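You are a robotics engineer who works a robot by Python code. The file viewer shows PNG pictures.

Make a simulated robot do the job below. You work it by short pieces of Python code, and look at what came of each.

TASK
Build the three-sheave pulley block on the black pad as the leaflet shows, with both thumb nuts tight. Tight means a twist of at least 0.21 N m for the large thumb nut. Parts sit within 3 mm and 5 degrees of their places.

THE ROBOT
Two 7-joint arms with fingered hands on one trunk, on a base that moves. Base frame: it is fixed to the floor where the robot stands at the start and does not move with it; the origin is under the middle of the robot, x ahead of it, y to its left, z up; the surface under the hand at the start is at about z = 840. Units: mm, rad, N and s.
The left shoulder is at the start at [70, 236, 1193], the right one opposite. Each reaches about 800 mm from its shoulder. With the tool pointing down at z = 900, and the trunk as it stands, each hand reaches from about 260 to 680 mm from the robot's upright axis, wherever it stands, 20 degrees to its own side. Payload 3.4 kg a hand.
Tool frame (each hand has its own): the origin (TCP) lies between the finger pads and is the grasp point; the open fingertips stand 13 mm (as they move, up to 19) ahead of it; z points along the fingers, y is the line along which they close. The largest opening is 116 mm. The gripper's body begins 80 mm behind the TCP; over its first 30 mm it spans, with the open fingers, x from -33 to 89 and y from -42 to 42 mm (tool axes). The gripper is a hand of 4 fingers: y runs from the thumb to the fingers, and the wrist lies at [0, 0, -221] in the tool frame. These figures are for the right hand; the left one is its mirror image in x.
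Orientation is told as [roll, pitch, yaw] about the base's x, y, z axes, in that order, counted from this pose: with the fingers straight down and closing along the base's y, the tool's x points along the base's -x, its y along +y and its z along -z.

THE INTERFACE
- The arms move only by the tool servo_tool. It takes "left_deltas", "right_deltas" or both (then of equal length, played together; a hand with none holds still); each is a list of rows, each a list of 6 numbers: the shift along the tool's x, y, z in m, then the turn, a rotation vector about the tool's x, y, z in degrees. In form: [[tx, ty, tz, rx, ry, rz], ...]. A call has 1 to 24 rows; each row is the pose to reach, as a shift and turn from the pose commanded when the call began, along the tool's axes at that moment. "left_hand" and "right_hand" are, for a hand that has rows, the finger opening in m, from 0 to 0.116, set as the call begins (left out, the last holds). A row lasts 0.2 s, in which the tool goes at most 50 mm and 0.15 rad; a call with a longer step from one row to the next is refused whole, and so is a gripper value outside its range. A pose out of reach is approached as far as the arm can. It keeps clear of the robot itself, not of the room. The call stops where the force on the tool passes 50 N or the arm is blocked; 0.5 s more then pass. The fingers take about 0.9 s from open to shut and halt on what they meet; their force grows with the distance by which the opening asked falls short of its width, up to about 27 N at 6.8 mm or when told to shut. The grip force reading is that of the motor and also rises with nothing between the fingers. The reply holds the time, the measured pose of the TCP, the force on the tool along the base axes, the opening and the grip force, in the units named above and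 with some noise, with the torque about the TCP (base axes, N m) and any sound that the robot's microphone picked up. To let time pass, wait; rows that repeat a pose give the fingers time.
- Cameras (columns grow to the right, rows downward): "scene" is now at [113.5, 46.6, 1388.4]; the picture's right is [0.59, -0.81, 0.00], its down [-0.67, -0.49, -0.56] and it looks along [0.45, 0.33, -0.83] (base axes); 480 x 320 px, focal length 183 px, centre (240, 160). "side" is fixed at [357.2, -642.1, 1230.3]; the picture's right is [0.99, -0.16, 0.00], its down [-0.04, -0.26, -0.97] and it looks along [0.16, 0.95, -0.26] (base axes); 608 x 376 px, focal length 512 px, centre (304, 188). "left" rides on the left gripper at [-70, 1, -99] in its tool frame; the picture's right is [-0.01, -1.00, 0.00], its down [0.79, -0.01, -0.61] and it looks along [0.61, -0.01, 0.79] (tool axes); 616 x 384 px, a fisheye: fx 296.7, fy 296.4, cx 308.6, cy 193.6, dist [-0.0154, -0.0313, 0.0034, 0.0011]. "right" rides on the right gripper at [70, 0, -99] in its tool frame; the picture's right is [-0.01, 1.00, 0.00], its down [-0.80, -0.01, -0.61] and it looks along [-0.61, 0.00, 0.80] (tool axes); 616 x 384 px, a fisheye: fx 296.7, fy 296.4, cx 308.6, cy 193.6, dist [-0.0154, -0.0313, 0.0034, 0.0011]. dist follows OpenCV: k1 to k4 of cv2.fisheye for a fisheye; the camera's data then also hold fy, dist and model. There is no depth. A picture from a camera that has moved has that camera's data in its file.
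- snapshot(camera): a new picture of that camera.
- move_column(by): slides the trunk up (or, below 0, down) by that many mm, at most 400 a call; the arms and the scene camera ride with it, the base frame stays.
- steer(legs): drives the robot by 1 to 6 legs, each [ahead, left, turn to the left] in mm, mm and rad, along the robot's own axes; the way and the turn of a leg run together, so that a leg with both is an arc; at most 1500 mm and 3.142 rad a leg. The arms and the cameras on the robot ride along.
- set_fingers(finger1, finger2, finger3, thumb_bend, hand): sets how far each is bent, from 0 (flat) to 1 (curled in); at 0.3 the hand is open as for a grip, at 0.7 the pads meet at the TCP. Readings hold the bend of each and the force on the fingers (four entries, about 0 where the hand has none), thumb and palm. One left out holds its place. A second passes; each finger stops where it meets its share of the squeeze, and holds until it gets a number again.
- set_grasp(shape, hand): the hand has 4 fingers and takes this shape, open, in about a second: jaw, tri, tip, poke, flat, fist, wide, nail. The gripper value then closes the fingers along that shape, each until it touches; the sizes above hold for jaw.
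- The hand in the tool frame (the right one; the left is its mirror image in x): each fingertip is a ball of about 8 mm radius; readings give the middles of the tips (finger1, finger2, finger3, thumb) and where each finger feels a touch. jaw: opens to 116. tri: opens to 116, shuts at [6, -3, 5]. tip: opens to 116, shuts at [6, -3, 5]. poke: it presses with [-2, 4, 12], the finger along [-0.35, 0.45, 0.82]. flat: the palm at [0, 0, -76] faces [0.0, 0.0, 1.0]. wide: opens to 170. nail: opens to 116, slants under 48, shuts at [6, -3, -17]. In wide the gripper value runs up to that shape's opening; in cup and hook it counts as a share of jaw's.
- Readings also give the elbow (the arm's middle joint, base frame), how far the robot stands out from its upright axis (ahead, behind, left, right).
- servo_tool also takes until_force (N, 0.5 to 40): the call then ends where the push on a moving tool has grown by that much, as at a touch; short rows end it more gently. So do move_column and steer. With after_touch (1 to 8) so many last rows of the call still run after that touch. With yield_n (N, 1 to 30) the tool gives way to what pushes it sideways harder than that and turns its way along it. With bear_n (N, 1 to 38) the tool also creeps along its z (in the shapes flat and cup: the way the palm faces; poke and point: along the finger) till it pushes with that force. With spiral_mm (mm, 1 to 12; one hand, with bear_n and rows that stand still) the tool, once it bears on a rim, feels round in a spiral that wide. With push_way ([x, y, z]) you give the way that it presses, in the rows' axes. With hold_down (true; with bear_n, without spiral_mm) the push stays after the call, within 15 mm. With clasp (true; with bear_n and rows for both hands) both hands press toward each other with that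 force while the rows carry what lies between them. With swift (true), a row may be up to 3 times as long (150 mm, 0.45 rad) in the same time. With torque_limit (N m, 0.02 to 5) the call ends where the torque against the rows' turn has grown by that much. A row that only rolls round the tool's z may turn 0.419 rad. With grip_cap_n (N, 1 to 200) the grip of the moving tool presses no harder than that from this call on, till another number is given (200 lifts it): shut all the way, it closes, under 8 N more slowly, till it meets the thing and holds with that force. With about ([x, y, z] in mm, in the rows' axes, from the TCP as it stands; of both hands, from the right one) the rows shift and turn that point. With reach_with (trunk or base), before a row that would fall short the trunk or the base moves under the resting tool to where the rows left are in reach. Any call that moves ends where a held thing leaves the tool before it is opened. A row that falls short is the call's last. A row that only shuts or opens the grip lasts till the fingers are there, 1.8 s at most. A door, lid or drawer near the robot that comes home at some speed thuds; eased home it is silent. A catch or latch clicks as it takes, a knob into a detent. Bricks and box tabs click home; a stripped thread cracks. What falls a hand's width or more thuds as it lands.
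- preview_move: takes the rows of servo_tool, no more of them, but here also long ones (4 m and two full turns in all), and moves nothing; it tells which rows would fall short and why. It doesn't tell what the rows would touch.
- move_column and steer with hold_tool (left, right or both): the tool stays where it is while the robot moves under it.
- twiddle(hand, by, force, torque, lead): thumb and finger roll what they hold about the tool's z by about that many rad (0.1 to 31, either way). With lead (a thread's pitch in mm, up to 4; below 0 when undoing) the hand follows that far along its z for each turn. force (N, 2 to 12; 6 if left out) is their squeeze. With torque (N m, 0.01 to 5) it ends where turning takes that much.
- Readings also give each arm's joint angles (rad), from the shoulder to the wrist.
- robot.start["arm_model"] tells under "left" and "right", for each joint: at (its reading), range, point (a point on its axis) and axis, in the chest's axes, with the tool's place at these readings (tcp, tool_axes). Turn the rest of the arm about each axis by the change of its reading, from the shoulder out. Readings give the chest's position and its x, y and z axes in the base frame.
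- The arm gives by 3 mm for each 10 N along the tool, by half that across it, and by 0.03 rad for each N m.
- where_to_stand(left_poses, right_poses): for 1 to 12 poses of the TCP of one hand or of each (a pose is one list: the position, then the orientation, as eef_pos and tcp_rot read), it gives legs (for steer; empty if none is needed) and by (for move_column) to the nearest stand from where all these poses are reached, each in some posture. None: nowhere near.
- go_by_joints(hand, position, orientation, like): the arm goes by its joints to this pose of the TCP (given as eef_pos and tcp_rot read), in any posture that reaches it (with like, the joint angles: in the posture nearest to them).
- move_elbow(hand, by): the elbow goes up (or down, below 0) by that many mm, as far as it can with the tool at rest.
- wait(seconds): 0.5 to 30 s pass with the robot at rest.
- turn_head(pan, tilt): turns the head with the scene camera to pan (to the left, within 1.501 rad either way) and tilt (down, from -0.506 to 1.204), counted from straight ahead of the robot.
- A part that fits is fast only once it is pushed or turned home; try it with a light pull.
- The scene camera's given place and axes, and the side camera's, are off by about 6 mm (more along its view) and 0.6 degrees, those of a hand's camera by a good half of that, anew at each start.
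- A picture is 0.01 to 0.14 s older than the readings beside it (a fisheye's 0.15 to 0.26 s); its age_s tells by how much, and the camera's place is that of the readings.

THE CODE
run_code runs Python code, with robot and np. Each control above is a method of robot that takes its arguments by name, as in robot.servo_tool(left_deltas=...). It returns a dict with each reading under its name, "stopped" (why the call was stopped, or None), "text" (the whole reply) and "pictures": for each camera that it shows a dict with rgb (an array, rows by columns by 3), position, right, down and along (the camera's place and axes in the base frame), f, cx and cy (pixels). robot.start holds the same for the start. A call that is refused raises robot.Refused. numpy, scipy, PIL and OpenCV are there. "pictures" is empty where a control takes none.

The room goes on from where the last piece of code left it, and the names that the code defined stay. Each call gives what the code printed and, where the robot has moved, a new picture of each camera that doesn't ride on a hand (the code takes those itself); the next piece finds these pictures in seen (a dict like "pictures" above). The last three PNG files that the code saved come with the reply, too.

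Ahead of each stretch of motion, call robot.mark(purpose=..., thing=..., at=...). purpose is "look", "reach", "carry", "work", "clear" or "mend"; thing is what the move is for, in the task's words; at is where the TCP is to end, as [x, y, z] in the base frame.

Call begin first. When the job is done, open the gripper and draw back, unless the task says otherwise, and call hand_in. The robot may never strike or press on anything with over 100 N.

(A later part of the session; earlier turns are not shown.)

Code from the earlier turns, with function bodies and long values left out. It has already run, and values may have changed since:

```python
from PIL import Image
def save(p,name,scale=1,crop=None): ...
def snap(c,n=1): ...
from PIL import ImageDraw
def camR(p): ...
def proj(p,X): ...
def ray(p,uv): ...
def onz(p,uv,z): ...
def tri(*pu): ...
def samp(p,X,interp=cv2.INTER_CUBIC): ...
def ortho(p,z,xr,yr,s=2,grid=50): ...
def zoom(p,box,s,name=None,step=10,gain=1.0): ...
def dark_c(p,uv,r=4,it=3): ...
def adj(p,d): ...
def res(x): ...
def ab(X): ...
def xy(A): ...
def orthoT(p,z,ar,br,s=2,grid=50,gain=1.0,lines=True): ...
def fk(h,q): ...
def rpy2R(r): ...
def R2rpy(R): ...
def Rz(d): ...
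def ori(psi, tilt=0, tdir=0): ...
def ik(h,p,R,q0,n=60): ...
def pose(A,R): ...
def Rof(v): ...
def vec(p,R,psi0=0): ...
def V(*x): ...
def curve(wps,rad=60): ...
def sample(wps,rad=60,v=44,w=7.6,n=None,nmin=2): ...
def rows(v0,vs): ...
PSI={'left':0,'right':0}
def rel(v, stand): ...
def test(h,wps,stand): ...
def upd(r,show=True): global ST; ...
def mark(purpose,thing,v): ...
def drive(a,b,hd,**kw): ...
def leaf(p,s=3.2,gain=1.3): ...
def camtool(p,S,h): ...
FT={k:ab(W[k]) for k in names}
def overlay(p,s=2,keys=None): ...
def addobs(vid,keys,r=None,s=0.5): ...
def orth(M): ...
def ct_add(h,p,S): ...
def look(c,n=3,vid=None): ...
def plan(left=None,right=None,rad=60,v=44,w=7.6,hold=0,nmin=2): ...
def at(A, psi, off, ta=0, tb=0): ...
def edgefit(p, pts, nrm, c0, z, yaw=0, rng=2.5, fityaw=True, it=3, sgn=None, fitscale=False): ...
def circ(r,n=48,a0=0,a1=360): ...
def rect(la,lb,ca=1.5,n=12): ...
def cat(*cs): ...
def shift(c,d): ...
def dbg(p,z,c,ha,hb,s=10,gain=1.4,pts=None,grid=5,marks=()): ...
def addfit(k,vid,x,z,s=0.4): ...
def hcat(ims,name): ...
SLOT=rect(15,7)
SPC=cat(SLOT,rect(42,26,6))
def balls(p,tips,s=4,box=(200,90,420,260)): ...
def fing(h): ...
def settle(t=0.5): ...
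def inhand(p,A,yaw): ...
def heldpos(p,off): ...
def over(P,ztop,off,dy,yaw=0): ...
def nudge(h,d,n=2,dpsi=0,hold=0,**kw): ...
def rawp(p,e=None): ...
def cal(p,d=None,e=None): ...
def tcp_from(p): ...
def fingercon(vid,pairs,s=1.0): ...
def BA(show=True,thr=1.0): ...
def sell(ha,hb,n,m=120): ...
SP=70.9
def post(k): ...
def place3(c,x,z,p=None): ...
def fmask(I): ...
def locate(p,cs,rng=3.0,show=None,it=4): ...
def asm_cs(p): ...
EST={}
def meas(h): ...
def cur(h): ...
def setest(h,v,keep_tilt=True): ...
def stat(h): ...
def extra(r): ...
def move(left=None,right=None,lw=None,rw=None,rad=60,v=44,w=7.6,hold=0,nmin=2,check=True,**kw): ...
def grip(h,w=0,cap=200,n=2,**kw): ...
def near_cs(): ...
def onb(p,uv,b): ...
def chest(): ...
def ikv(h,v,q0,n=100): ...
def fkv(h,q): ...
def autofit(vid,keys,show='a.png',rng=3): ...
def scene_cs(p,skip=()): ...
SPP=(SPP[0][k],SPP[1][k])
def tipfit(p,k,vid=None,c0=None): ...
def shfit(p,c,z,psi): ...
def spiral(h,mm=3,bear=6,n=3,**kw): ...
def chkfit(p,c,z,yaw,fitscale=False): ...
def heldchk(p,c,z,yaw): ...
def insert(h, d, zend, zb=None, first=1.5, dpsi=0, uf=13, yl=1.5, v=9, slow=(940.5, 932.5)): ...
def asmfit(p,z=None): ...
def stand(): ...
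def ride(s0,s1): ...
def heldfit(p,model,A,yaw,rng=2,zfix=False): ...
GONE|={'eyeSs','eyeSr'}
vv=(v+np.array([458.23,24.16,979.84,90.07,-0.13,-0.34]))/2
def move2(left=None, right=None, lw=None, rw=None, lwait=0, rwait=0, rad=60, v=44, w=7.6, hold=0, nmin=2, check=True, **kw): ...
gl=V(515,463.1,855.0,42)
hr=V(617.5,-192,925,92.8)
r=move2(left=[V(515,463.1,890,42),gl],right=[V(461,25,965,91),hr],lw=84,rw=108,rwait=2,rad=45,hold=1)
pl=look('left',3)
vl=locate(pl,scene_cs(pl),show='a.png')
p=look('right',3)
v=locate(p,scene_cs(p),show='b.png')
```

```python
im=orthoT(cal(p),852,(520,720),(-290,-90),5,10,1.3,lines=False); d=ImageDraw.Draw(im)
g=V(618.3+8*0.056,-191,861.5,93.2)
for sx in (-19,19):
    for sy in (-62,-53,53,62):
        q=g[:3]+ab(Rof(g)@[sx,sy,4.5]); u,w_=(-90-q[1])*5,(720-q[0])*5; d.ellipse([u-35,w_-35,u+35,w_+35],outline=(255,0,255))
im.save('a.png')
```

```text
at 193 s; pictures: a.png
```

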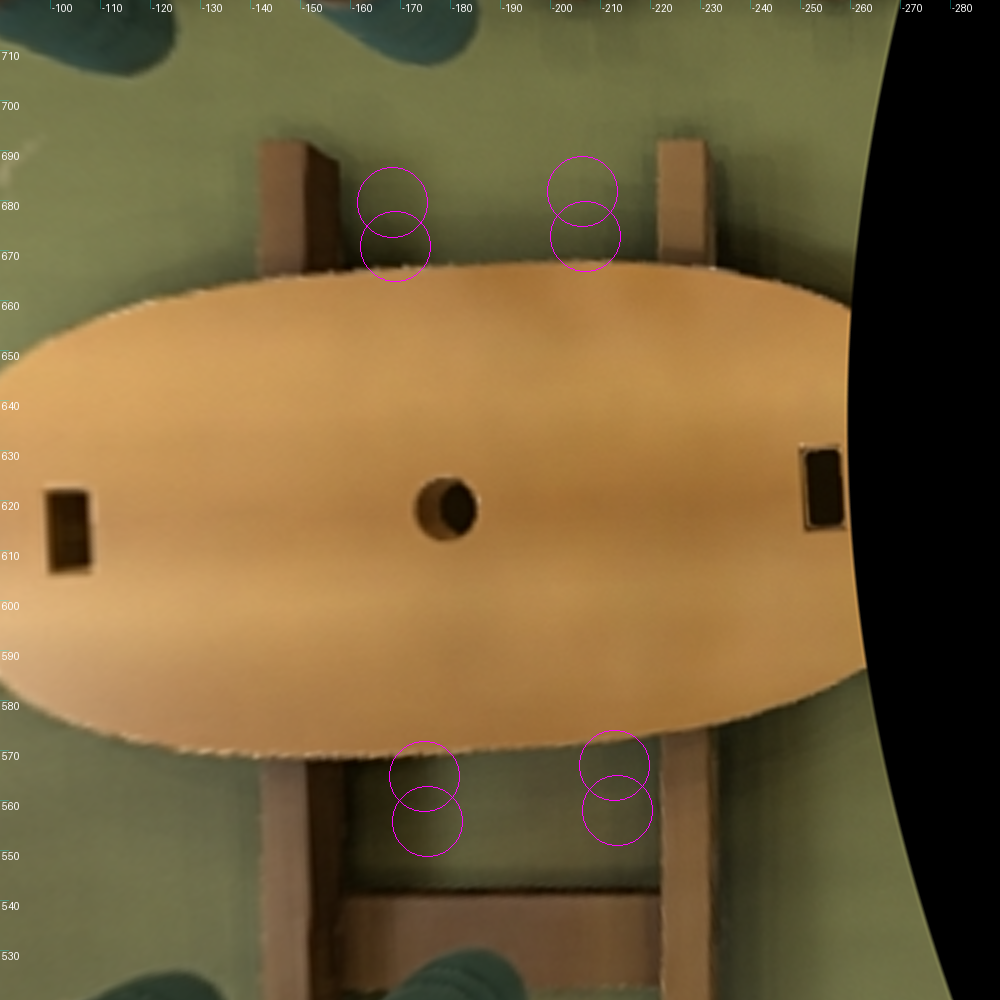

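```python
setest('right',v); setest('left',vl)
g=V(618.7,-190.5,861.5,93.2)
mark('reach','sheave and cheek',g)
l0=cur('left')
r=move2(left=[l0],right=[V(618.7,-190.5,890,93.2),g],lw=0,v=20,hold=1,grip_cap_n=14)
fing('left')
settle()
fing('left')
pl=look('left',3); vl=locate(pl,scene_cs(pl,skip=('shL1',)),show='a.png'); print(vl); xs=shfit(pl,FT['shL1'],855.5,0)
p=look('right',3); v=locate(p,scene_cs(p),show='b.png'); print(v)
print(chkfit(p,FT['R2c'],861.7,3.2))
```

```text
left t 194.5 [514.3, 462.5, 855.5, 42.1, 0.1, 0.0] F [ 0.3 -0.8 -1.1] T [-0.    0.02 -0.01] w 62.9 g 13.9 stop None
right t 194.5 [617.8, -191.6, 862.1, 93.1, -0.4, 0.3] F [ 0.  -1.1  1. ] T [0. 0. 0.] w 109.2 g 0.0 stop None
  tip tips [[-18.9, 40.3, 5.3], [18.4, 40.8, 4.6], [19.2, -38.5, 5.0], [-18.9, -38.9, 4.1]] bend [0.48, 0.47, 0.48, 0.48] ff [12.0, 11.9, 11.4, 0.1, 11.9, 0.1] [('left_touch', [[-15.1, 35.8, 4.4], [15.3, 35.6, 4.5], [16.1, -35.1, 5.0], [-15.7, -34.8, 3.7]])]
  tip tips [[-18.9, 40.3, 5.3], [18.4, 40.8, 4.6], [19.2, -38.5, 5.0], [-18.9, -38.9, 4.1]] bend [0.48, 0.48, 0.48, 0.48] ff [12.3, 12.2, 11.5, 0.0, 12.1, 0.0] [('left_touch', [[-15.7, 35.7, 5.0], [15.8, 36.2, 5.8], [16.0, -35.6, 4.7], [-16.1, -35.3, 3.7]])]
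  locate: e [-0.36  0.69  0.52  0.02  0.02  0.01] inliers 84 / 102
[514.58 462.77 855.76  42.07   0.15  -0.09]
  hole [514.17 463.75   0.  ] (np.float64(0.10357301725763615), np.float64(0.06308904518161151)) rim [514.65 463.92   0.  ] (np.float64(0.10938805611411812), np.float64(-0.11801759750317896))
  locate: e [-0.68  0.73 -0.04 -0.01 -0.   -0.03] inliers 25 / 57
[ 617.11 -190.54  861.88   93.04   -0.28    0.33]
  outline [ 618.38 -183.08    2.72] [ 0.12 -0.13] holes [ 618.18 -183.42    2.86] [0.15 0.07]
(array([ 618.38, -183.08,    2.72]), array([ 618.18, -183.42,    2.86]))
at 195 s; pictures: scene, side, a.png, b.png
```

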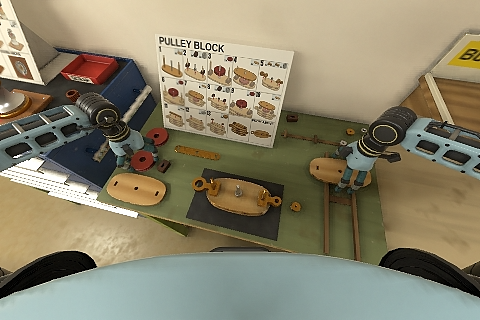

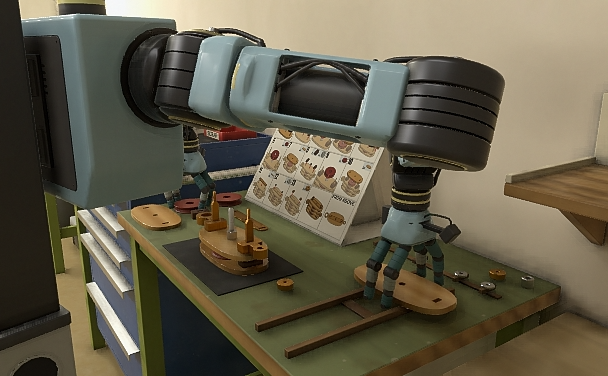

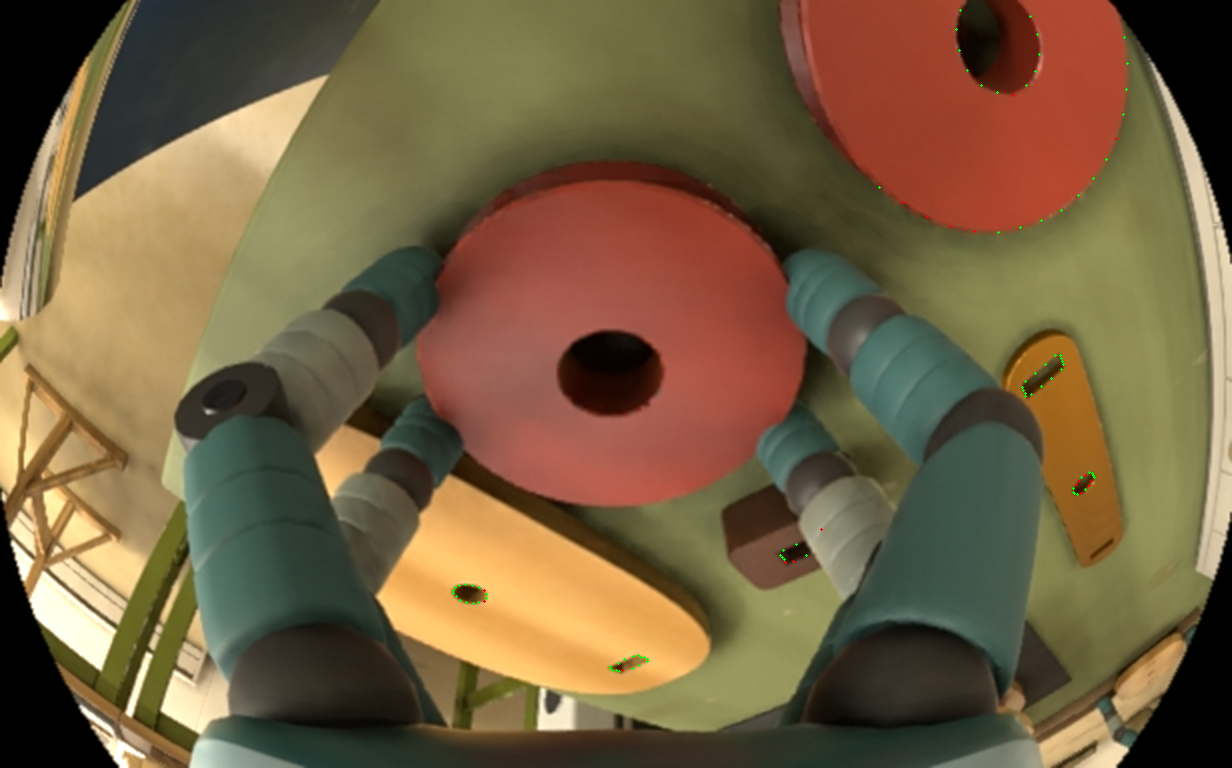

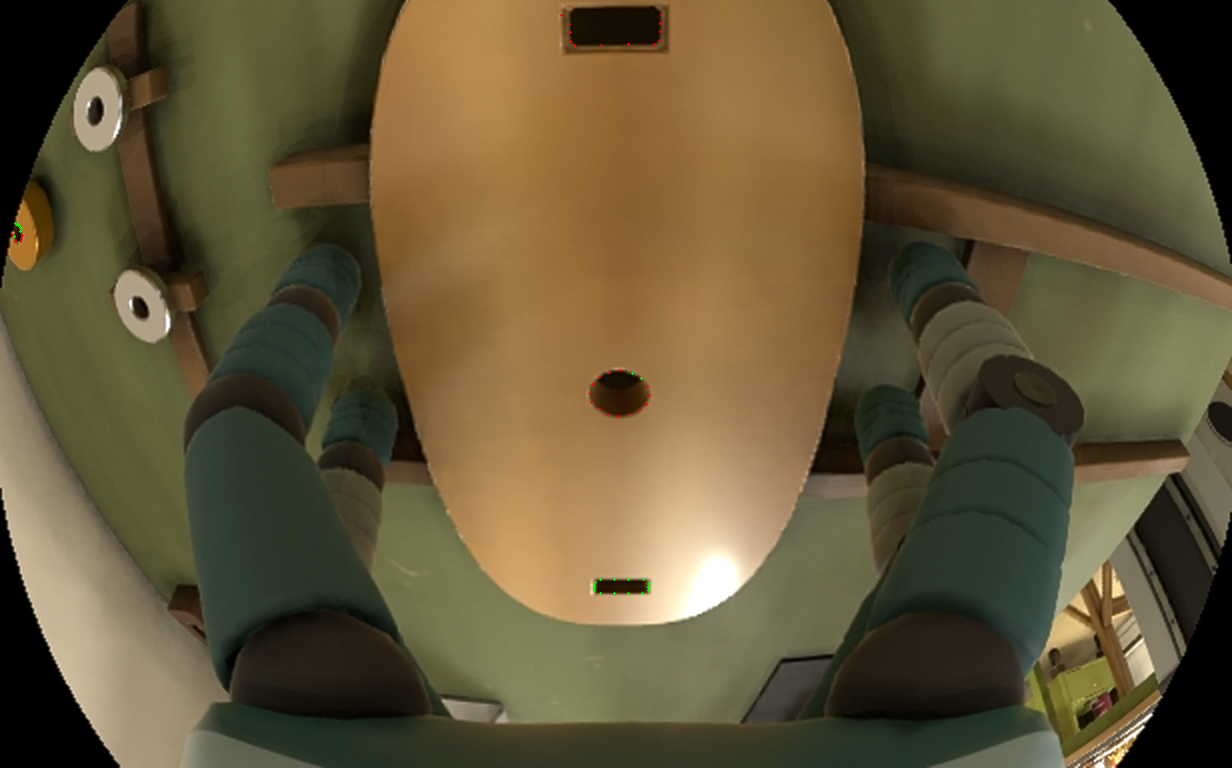

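```python
offS,_=inhand(pl,np.r_[xs[:2]+[0.2,0.1],855.5],0); print(offS)
setest('left',vl); setest('right',(v+cur('right'))/2)
GONE.add('shL1'); ASM=np.array([460.35,115.4,0.5])
hv=at([460.35,115.7,967.5],80,offS); print(hv)
mark('carry','sheave',hv)
r0=cur('right')
r=move2(left=[V(514,455,935,45),V(468,260,987,70),V(hv[0],hv[1]+3,987,80),hv],right=[r0],rw=0,rad=28,hold=2,grip_cap_n=18)
fing('left'); fing('right')
pl=look('left',4); vl=locate(pl,scene_cs(pl),show='a.png'); print(vl); print(heldpos(pl,offS))
y=asmfit(pl)
```

```text
[-0.57  0.95  0.25]
[461.19 114.98 967.75  80.     0.     0.  ]
left t 198.8 [463.2, 117.3, 966.8, 79.9, 0.1, 0.2] F [ 0.  -0.2 -1.2] T [ 0.01 -0.03 -0.01] w 62.3 g 18.2 stop None
right t 198.8 [617.6, -191.7, 862.3, 93.1, -0.3, 0.4] F [-0.  -0.3  0.4] T [0.06 0.03 0.03] w 87.2 g 17.8 stop None
  tip tips [[-18.9, 40.3, 5.3], [19.1, 39.7, 4.7], [19.2, -38.5, 5.0], [-18.9, -38.9, 4.1]] bend [0.48, 0.48, 0.49, 0.48] ff [16.5, 16.1, 16.5, 0.0, 16.7, 0.1] [('left_touch', [[-16.1, 35.2, 5.1], [16.2, 35.9, 4.2], [16.3, -34.5, 5.8], [-16.0, -35.2, 3.7]])]
  tip tips [[19.2, 50.5, 4.5], [-20.2, 51.9, 4.9], [-19.2, -49.6, 5.4], [18.6, -50.0, 5.0]] bend [0.41, 0.4, 0.41, 0.4] ff [15.6, 15.6, 15.5, 0.0, 15.9, 0.0] [('right_touch', [[18.1, 46.1, 3.5], [-17.9, 46.7, 4.5], [-19.2, -45.3, 5.2], [17.4, -45.0, 5.9]])]
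  locate: e [-0.14  0.73 -0.23  0.02  0.   -0.  ] inliers 26 / 31
[464.05 118.85 966.09  79.9    0.11   0.3 ]
[463.22 119.58 965.84]
  cheek [460.3  117.35   0.51] 0.29
at 199 s; pictures: scene, side, a.png
```

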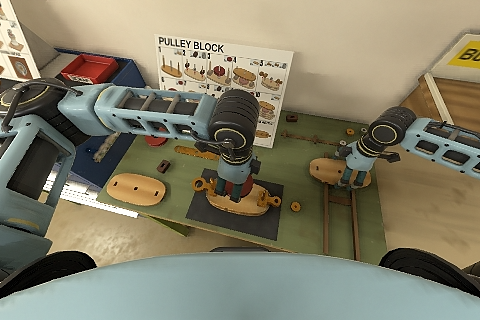

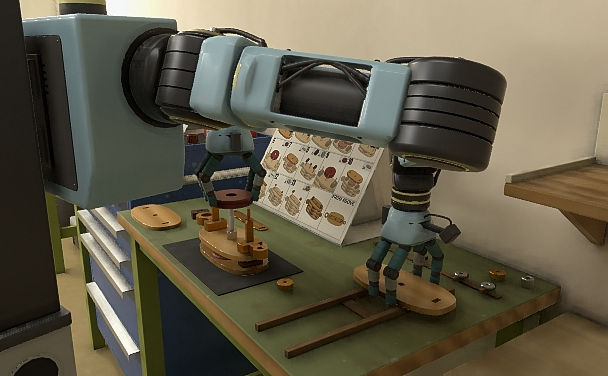

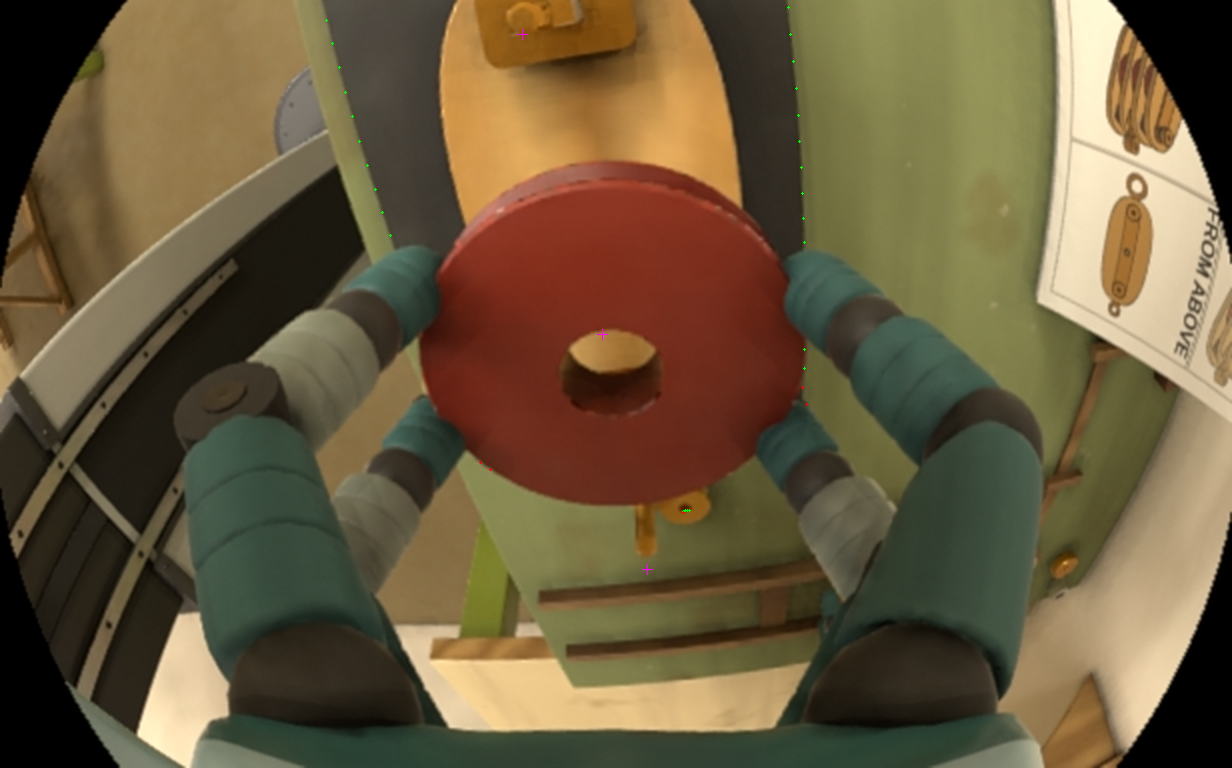

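```python
q=cal(pl)
zoom(pl,(235,0,300,35),14,'a.png',gain=1.5); zoom(pl,(300,240,365,285),14,'b.png',gain=1.5)
print(ab(onz(q,np.array([261.5,8.5]),957.4)), ab(onz(q,np.array([323,274.5]),957.4)))
xh=shfit(pl,heldpos(pl,offS),965.8,0)
print(ab(q['position']))
```

```text
[460.19 189.48 957.4 ] [461.6   51.53 957.4 ]
  hole [463.4  119.47   0.  ] (np.float64(0.11654335703323326), np.float64(-0.11728868475400492)) rim [463.79 119.87   0.  ] (np.float64(0.18599359885706218), np.float64(-0.27720389910858234))
[ 475.87  187.25 1062.36]
at 199 s; pictures: a.png, b.png
```

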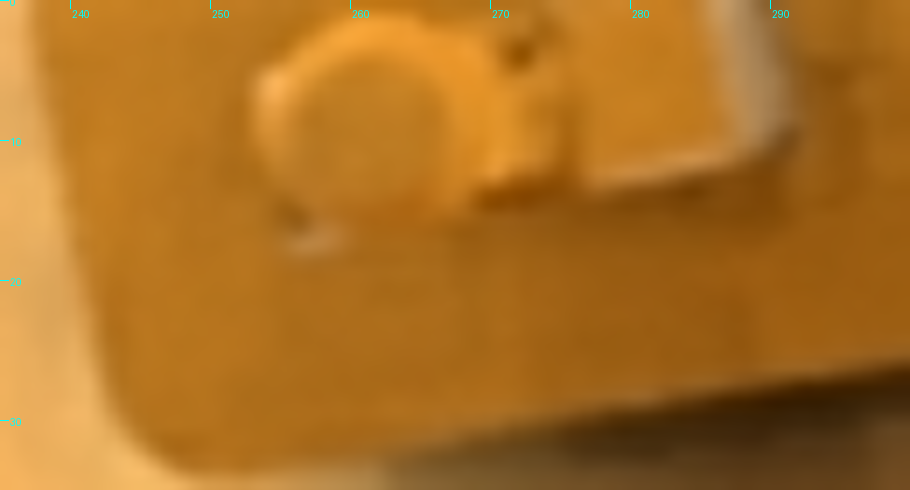

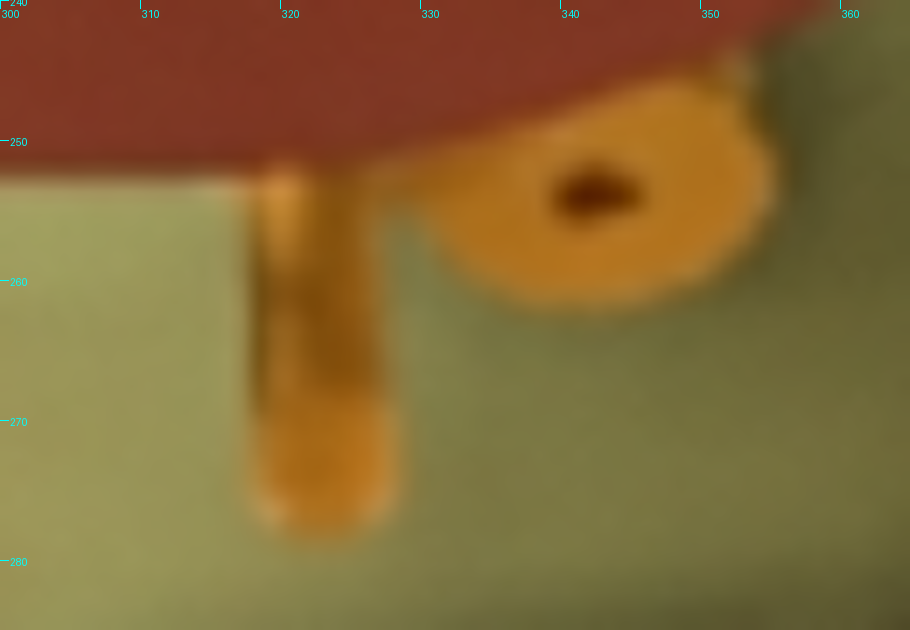

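```python
setest('left',vl)
mark('carry','sheave',V(461,116,895))
r=insert('left',np.array([-2.9,-1.6]),895.0,zb=950.3,uf=12,slow=(897.5,892))
pl=look('left',3); Image.fromarray(np.clip(pl['rgb']*1.3,0,255).astype(np.uint8)).resize((1232,768),Image.LANCZOS).save('a.png')
zoom(look('side',2),(170,170,300,290),7,'b.png',gain=1.3)
```

```text
left t 203.5 [461.3, 114.2, 896.7, 79.9, 0.1, 0.1] F [-0.4  0.3 -1.4] T [ 0.01 -0.04 -0.01] w 62.3 g 17.2 stop None
  tip tips [[-18.9, 40.3, 5.3], [19.1, 39.7, 4.7], [19.2, -38.5, 5.0], [-18.9, -38.9, 4.1]] bend [0.48, 0.48, 0.49, 0.48] ff [16.6, 16.4, 16.5, 0.1, 16.9, 0.1] [('left_touch', [[-16.4, 34.9, 5.0], [15.5, 36.4, 3.7], [17.0, -34.7, 5.3], [-16.3, -34.5, 4.8]])]
at 204 s; pictures: scene, side, a.png, b.png
```

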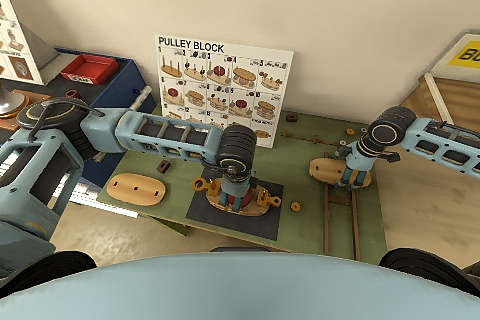

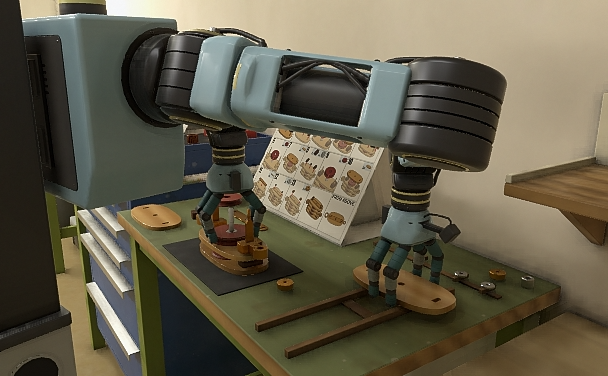

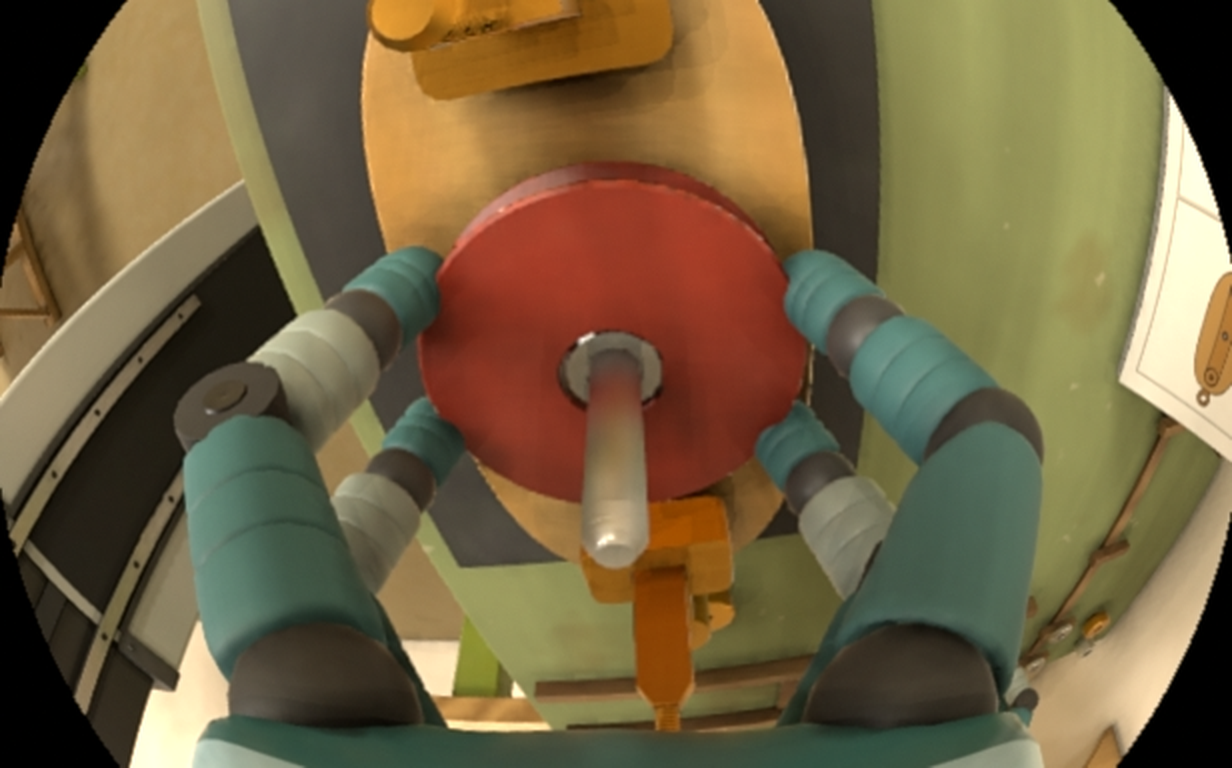

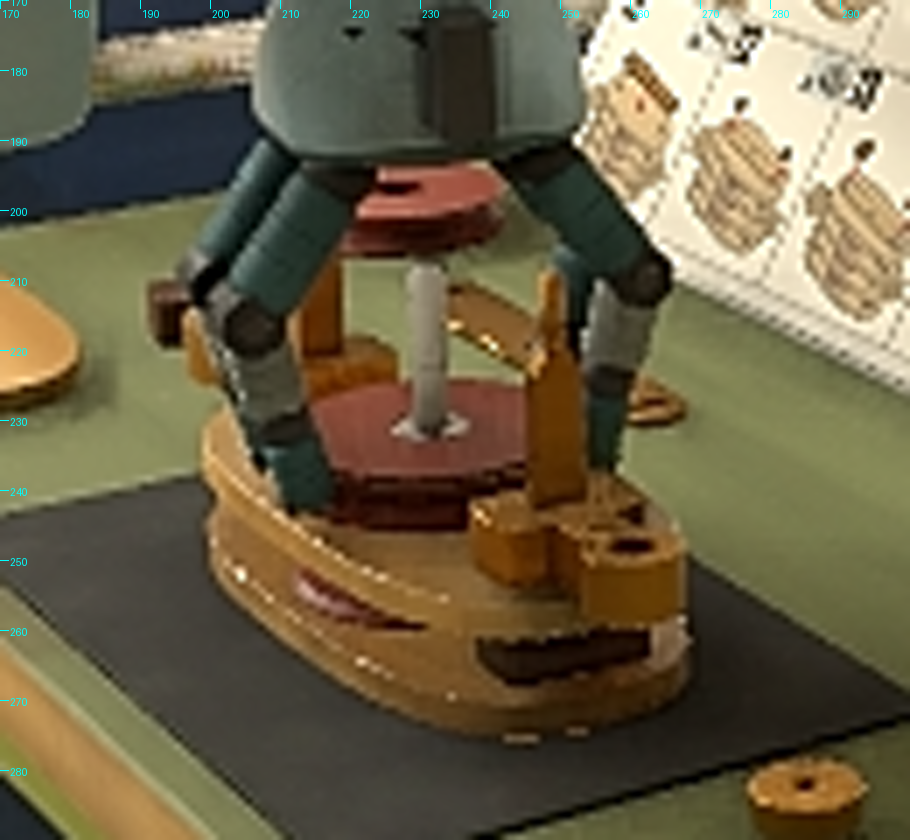

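```python
vl=locate(pl,scene_cs(pl)); print(vl); y=asmfit(pl); print(heldpos(pl,offS))
p=look('right',4); p['e']=np.zeros(6)
xc,yc=chkfit(p,FT['R2c'],861.7,3.0); xc=(xc+yc)/2
offC,dyC=inhand(p,np.r_[xc[:2],861.7],xc[2]); print(offC,dyC, vec(*tcp_from(p),93))
dbg(p,861.7,xc,55,100,5).save('a.png')
print(np.round(SPC[0].max(0),1),np.round(SPP[0].max(0),1),np.round(SLOT[0].max(0),1))
```

```text
locate: e [-1.59 -0.53 -0.46  0.01  0.03  0.02] inliers 36 / 49
[460.4  113.76 896.26  79.83   0.09   0.13]
  cheek [460.24 116.05   0.51] 0.43
[459.57 114.49 896.01]
  outline [ 616.87 -183.84    3.16] [0.2  0.32] holes [ 616.73 -184.01    3.26] [0.19 0.18]
[-7.6   0.21  0.94] -89.92770316047742 [ 617.43 -191.51  862.58   93.14   -0.3     0.46]
[21. 13.] [21. 13.] [7.5 3.5]
at 204 s; pictures: a.png
```

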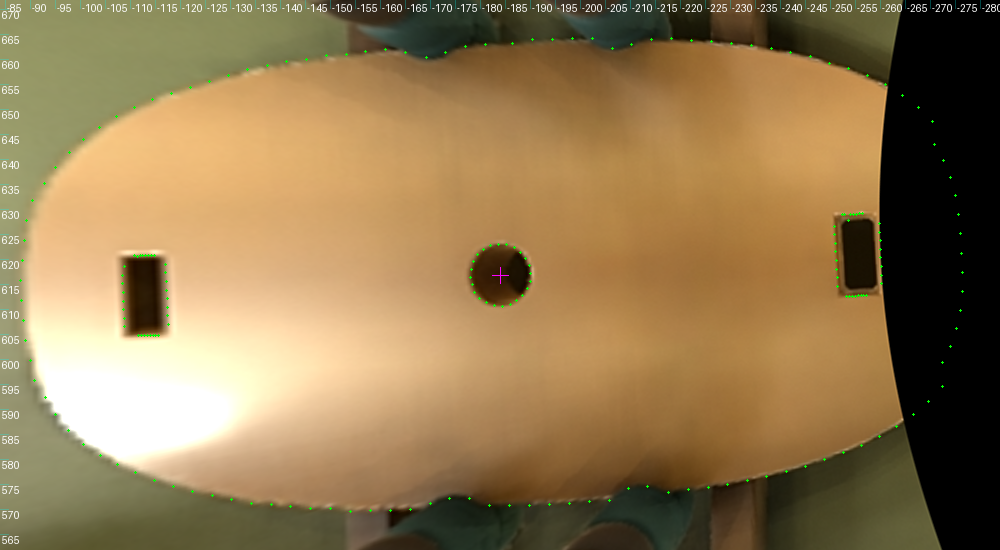

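```python
ASM=np.array([460.3,115.4,0.5]); setest('left',V(460.8,114.6,896.3,79.9,0.1,0.1))
setest('right',V(617.5,-191.3,862.2,93.1,-0.3,0.4))
GONE|={'R2a','R2b','R2c'}
offC[2]=0.5
hr=over(ASM,974.5,offC,dyC,ASM[2]); print(hr)
gs=at([508.6,385.2,850.5],-10,[-19,0,4.5]); hl=gs.copy(); hl[2]=905; print(gs)
mark('carry','cheek',hr)
r=move2(left=[V(460.8,114.6,1000,80),V(480,300,990,20),hl],right=[V(617,-190,930,93),V(520,-30,990,91),V(hr[0],hr[1]-10,985,hr[3]),hr],lw=82,lwait=1,rwait=1,rad=35,hold=2)
fing('right')
p=look('right',4); v=locate(p,scene_cs(p),show='a.png'); print(v); print(heldpos(p,offC))
pl=look('left',3); vl=locate(pl,scene_cs(pl),show='b.png'); print(vl)
```

```text
[460.57 107.8  975.    90.43   0.     0.  ]
[489.89 388.5  855.   -10.     0.     0.  ]
left t 208.9 [491.2, 387.7, 906.3, -9.9, -0.0, -0.1] F [0.2 0.1 0.1] T [ 0.01 -0.03  0.  ] w 82.3 g 0.1 stop None
right t 208.9 [459.7, 107.3, 976.8, 90.3, -0.2, 0.2] F [ 0.2  0.3 -1.1] T [0.02 0.01 0.02] w 87.2 g 17.6 stop None
  tip tips [[19.2, 50.5, 4.5], [-20.2, 51.9, 4.9], [-19.2, -49.6, 5.4], [18.6, -50.0, 5.0]] bend [0.41, 0.41, 0.41, 0.4] ff [15.6, 15.7, 15.4, 0.0, 15.8, 0.1] [('right_touch', [[17.7, 46.5, 2.8], [-19.7, 45.1, 4.4], [-18.9, -45.0, 5.3], [17.9, -44.5, 5.7]])]
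  locate: e [ 0.52 -0.06 -0.16  0.   -0.01 -0.  ] inliers 11 / 13
[459.24 108.72 976.07  90.36  -0.19   0.26]
[458.98 116.32 975.6 ]
  locate: e [-1.59  0.19 -0.4   0.06 -0.01  0.06] inliers 55 / 66
[490.44 388.3  905.72  -9.86  -0.02   0.04]
at 209 s; pictures: scene, side, a.png, b.png
```

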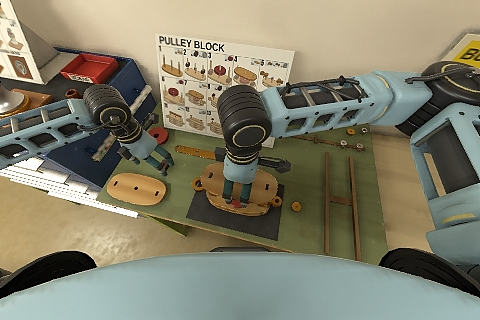

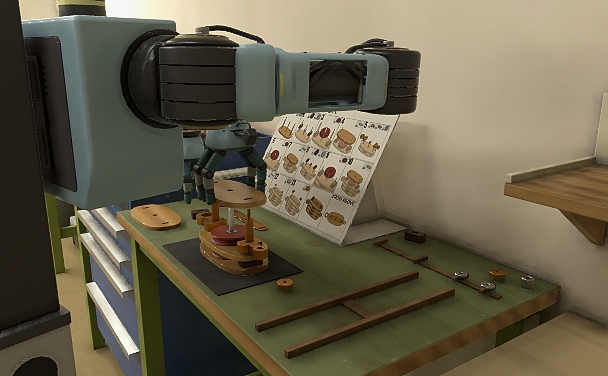

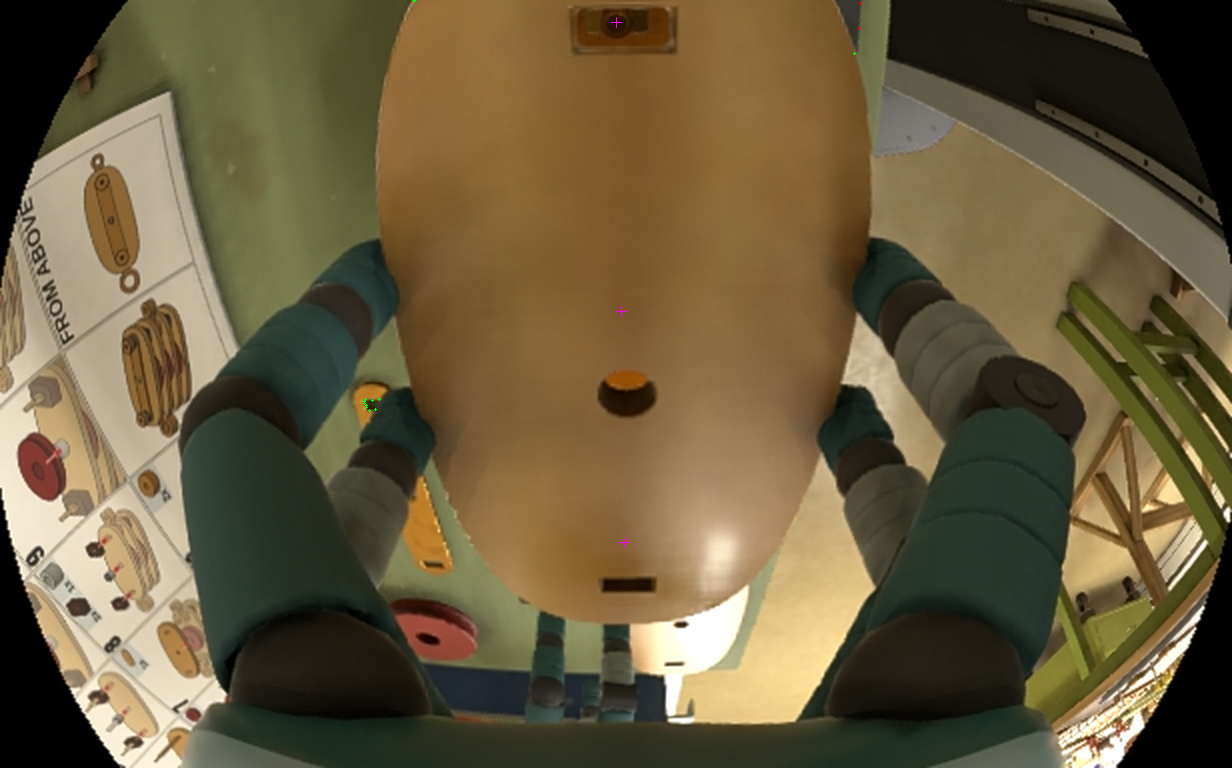

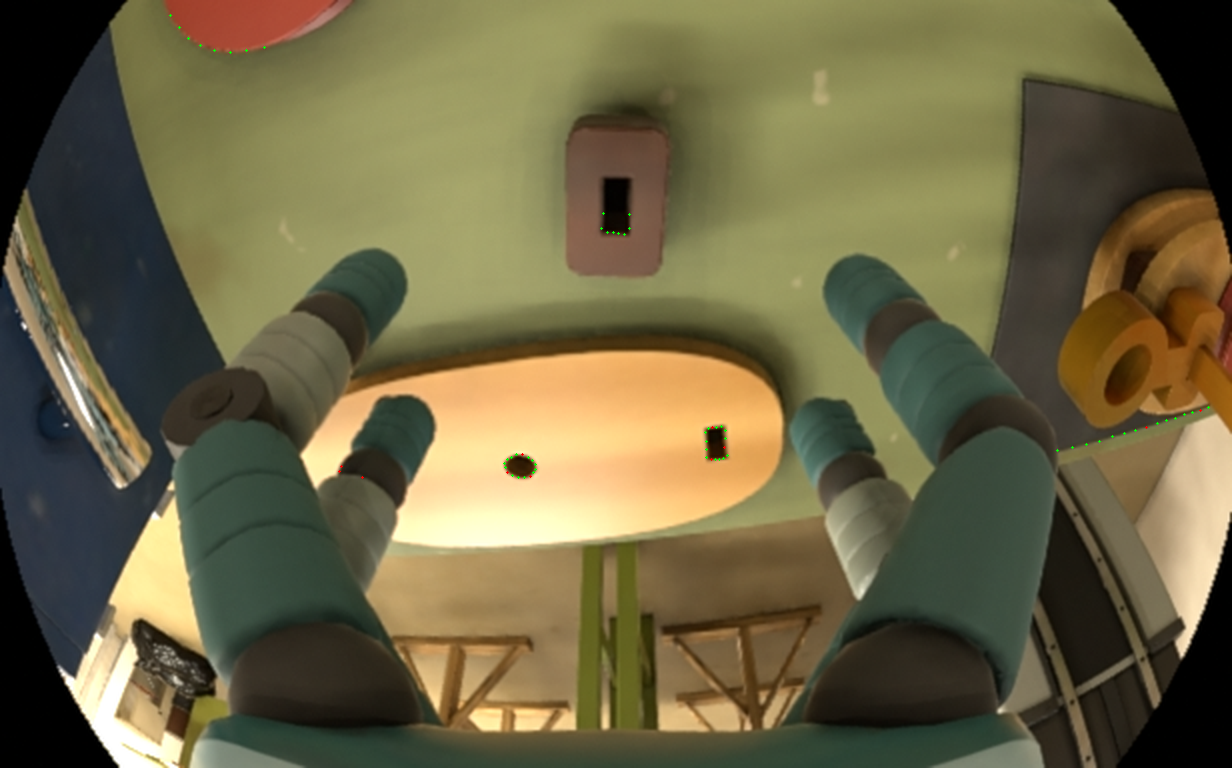

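```python
xc,zc=heldchk(p,heldpos(p,offC),975.6,v[3]+dyC); print('cheek',xc,zc)
slotR=xc[:2]+Rz(xc[2])[:2,:2]@[0,-SP]; slotL=xc[:2]+Rz(xc[2])[:2,:2]@[0,SP]
t,im=tipfit(p,'R'); print('tipR',t,'slotR',slotR,'slotL',slotL,'postL',post('L'))
im2=dbg(p,957.4,t,12,12,30,2.0,grid=0,marks=[slotR],pts=[])
hcat([im,im2],'a.png') if False else im2.save('a.png')
xs=edgefit(pl,*SPC,FT['spL'],856.5,-10,rng=2.5,it=4); print('spacer',xs,edgefit.dbg[1:]); dbg(pl,856.5,xs,35,30,12).save('b.png')
```

```text
outline [459.3  115.47   0.31] [ 0.22 -0.2 ] holes [459.11 115.74   0.45] [0.2 0.2]
  outline [459.3  115.56   0.31] [ 0.21 -0.14] holes [459.11 115.84   0.44] [0.19 0.2 ]
  outline [459.3  115.49   0.31] [ 0.21 -0.15] holes [459.11 115.82   0.45] [0.18 0.2 ]
cheek [459.2  115.66   0.38] 975.52822005306
tipR [460.85  45.58   0.  ] slotR [459.67  44.76] slotL [458.73 186.56] postL [459.68 186.3 ]
spacer [508.83 385.12 -10.94] (np.float64(0.19619336090856598), np.float64(0.0))
at 209 s; pictures: a.png, b.png
```

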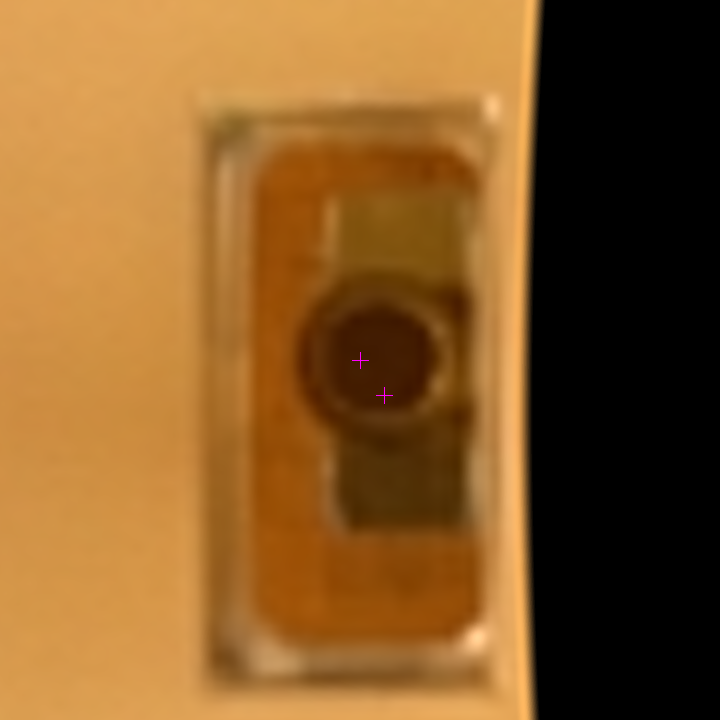

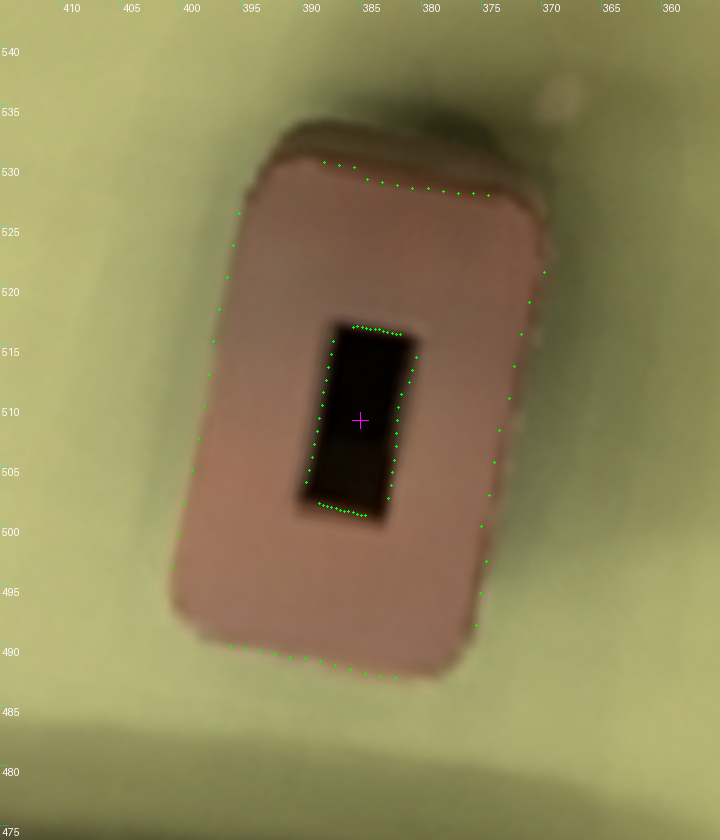

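```python
setest('right',v)
mark('carry','cheek',V(460.4,108.7,906))
r=insert('right',np.array([1.1,0.05]),905.3,zb=965.7,dpsi=0.1,uf=13,slow=(942.5,932.5))
p=look('right',3); Image.fromarray(np.clip(p['rgb']*1.3,0,255).astype(np.uint8)).resize((1232,768),Image.LANCZOS).save('a.png')
zoom(look('side',2),(170,170,300,290),7,'b.png',gain=1.3)
```

```text
right t 214.2 [459.7, 106.5, 906.5, 90.3, -0.2, 0.2] F [ 1.2 -0.5  1.5] T [ 0.03 -0.01 -0.03] w 87.2 g 17.9 stop None
  tip tips [[19.2, 50.5, 4.5], [-20.2, 51.9, 4.9], [-19.2, -49.6, 5.4], [18.6, -50.0, 5.0]] bend [0.41, 0.41, 0.41, 0.4] ff [15.5, 15.3, 15.7, 0.1, 15.8, 0.0] [('right_touch', [[17.6, 45.9, 3.1], [-18.9, 46.3, 3.9], [-19.1, -45.7, 4.3], [17.3, -45.5, 4.1]])]
at 214 s; pictures: scene, side, a.png, b.png
```

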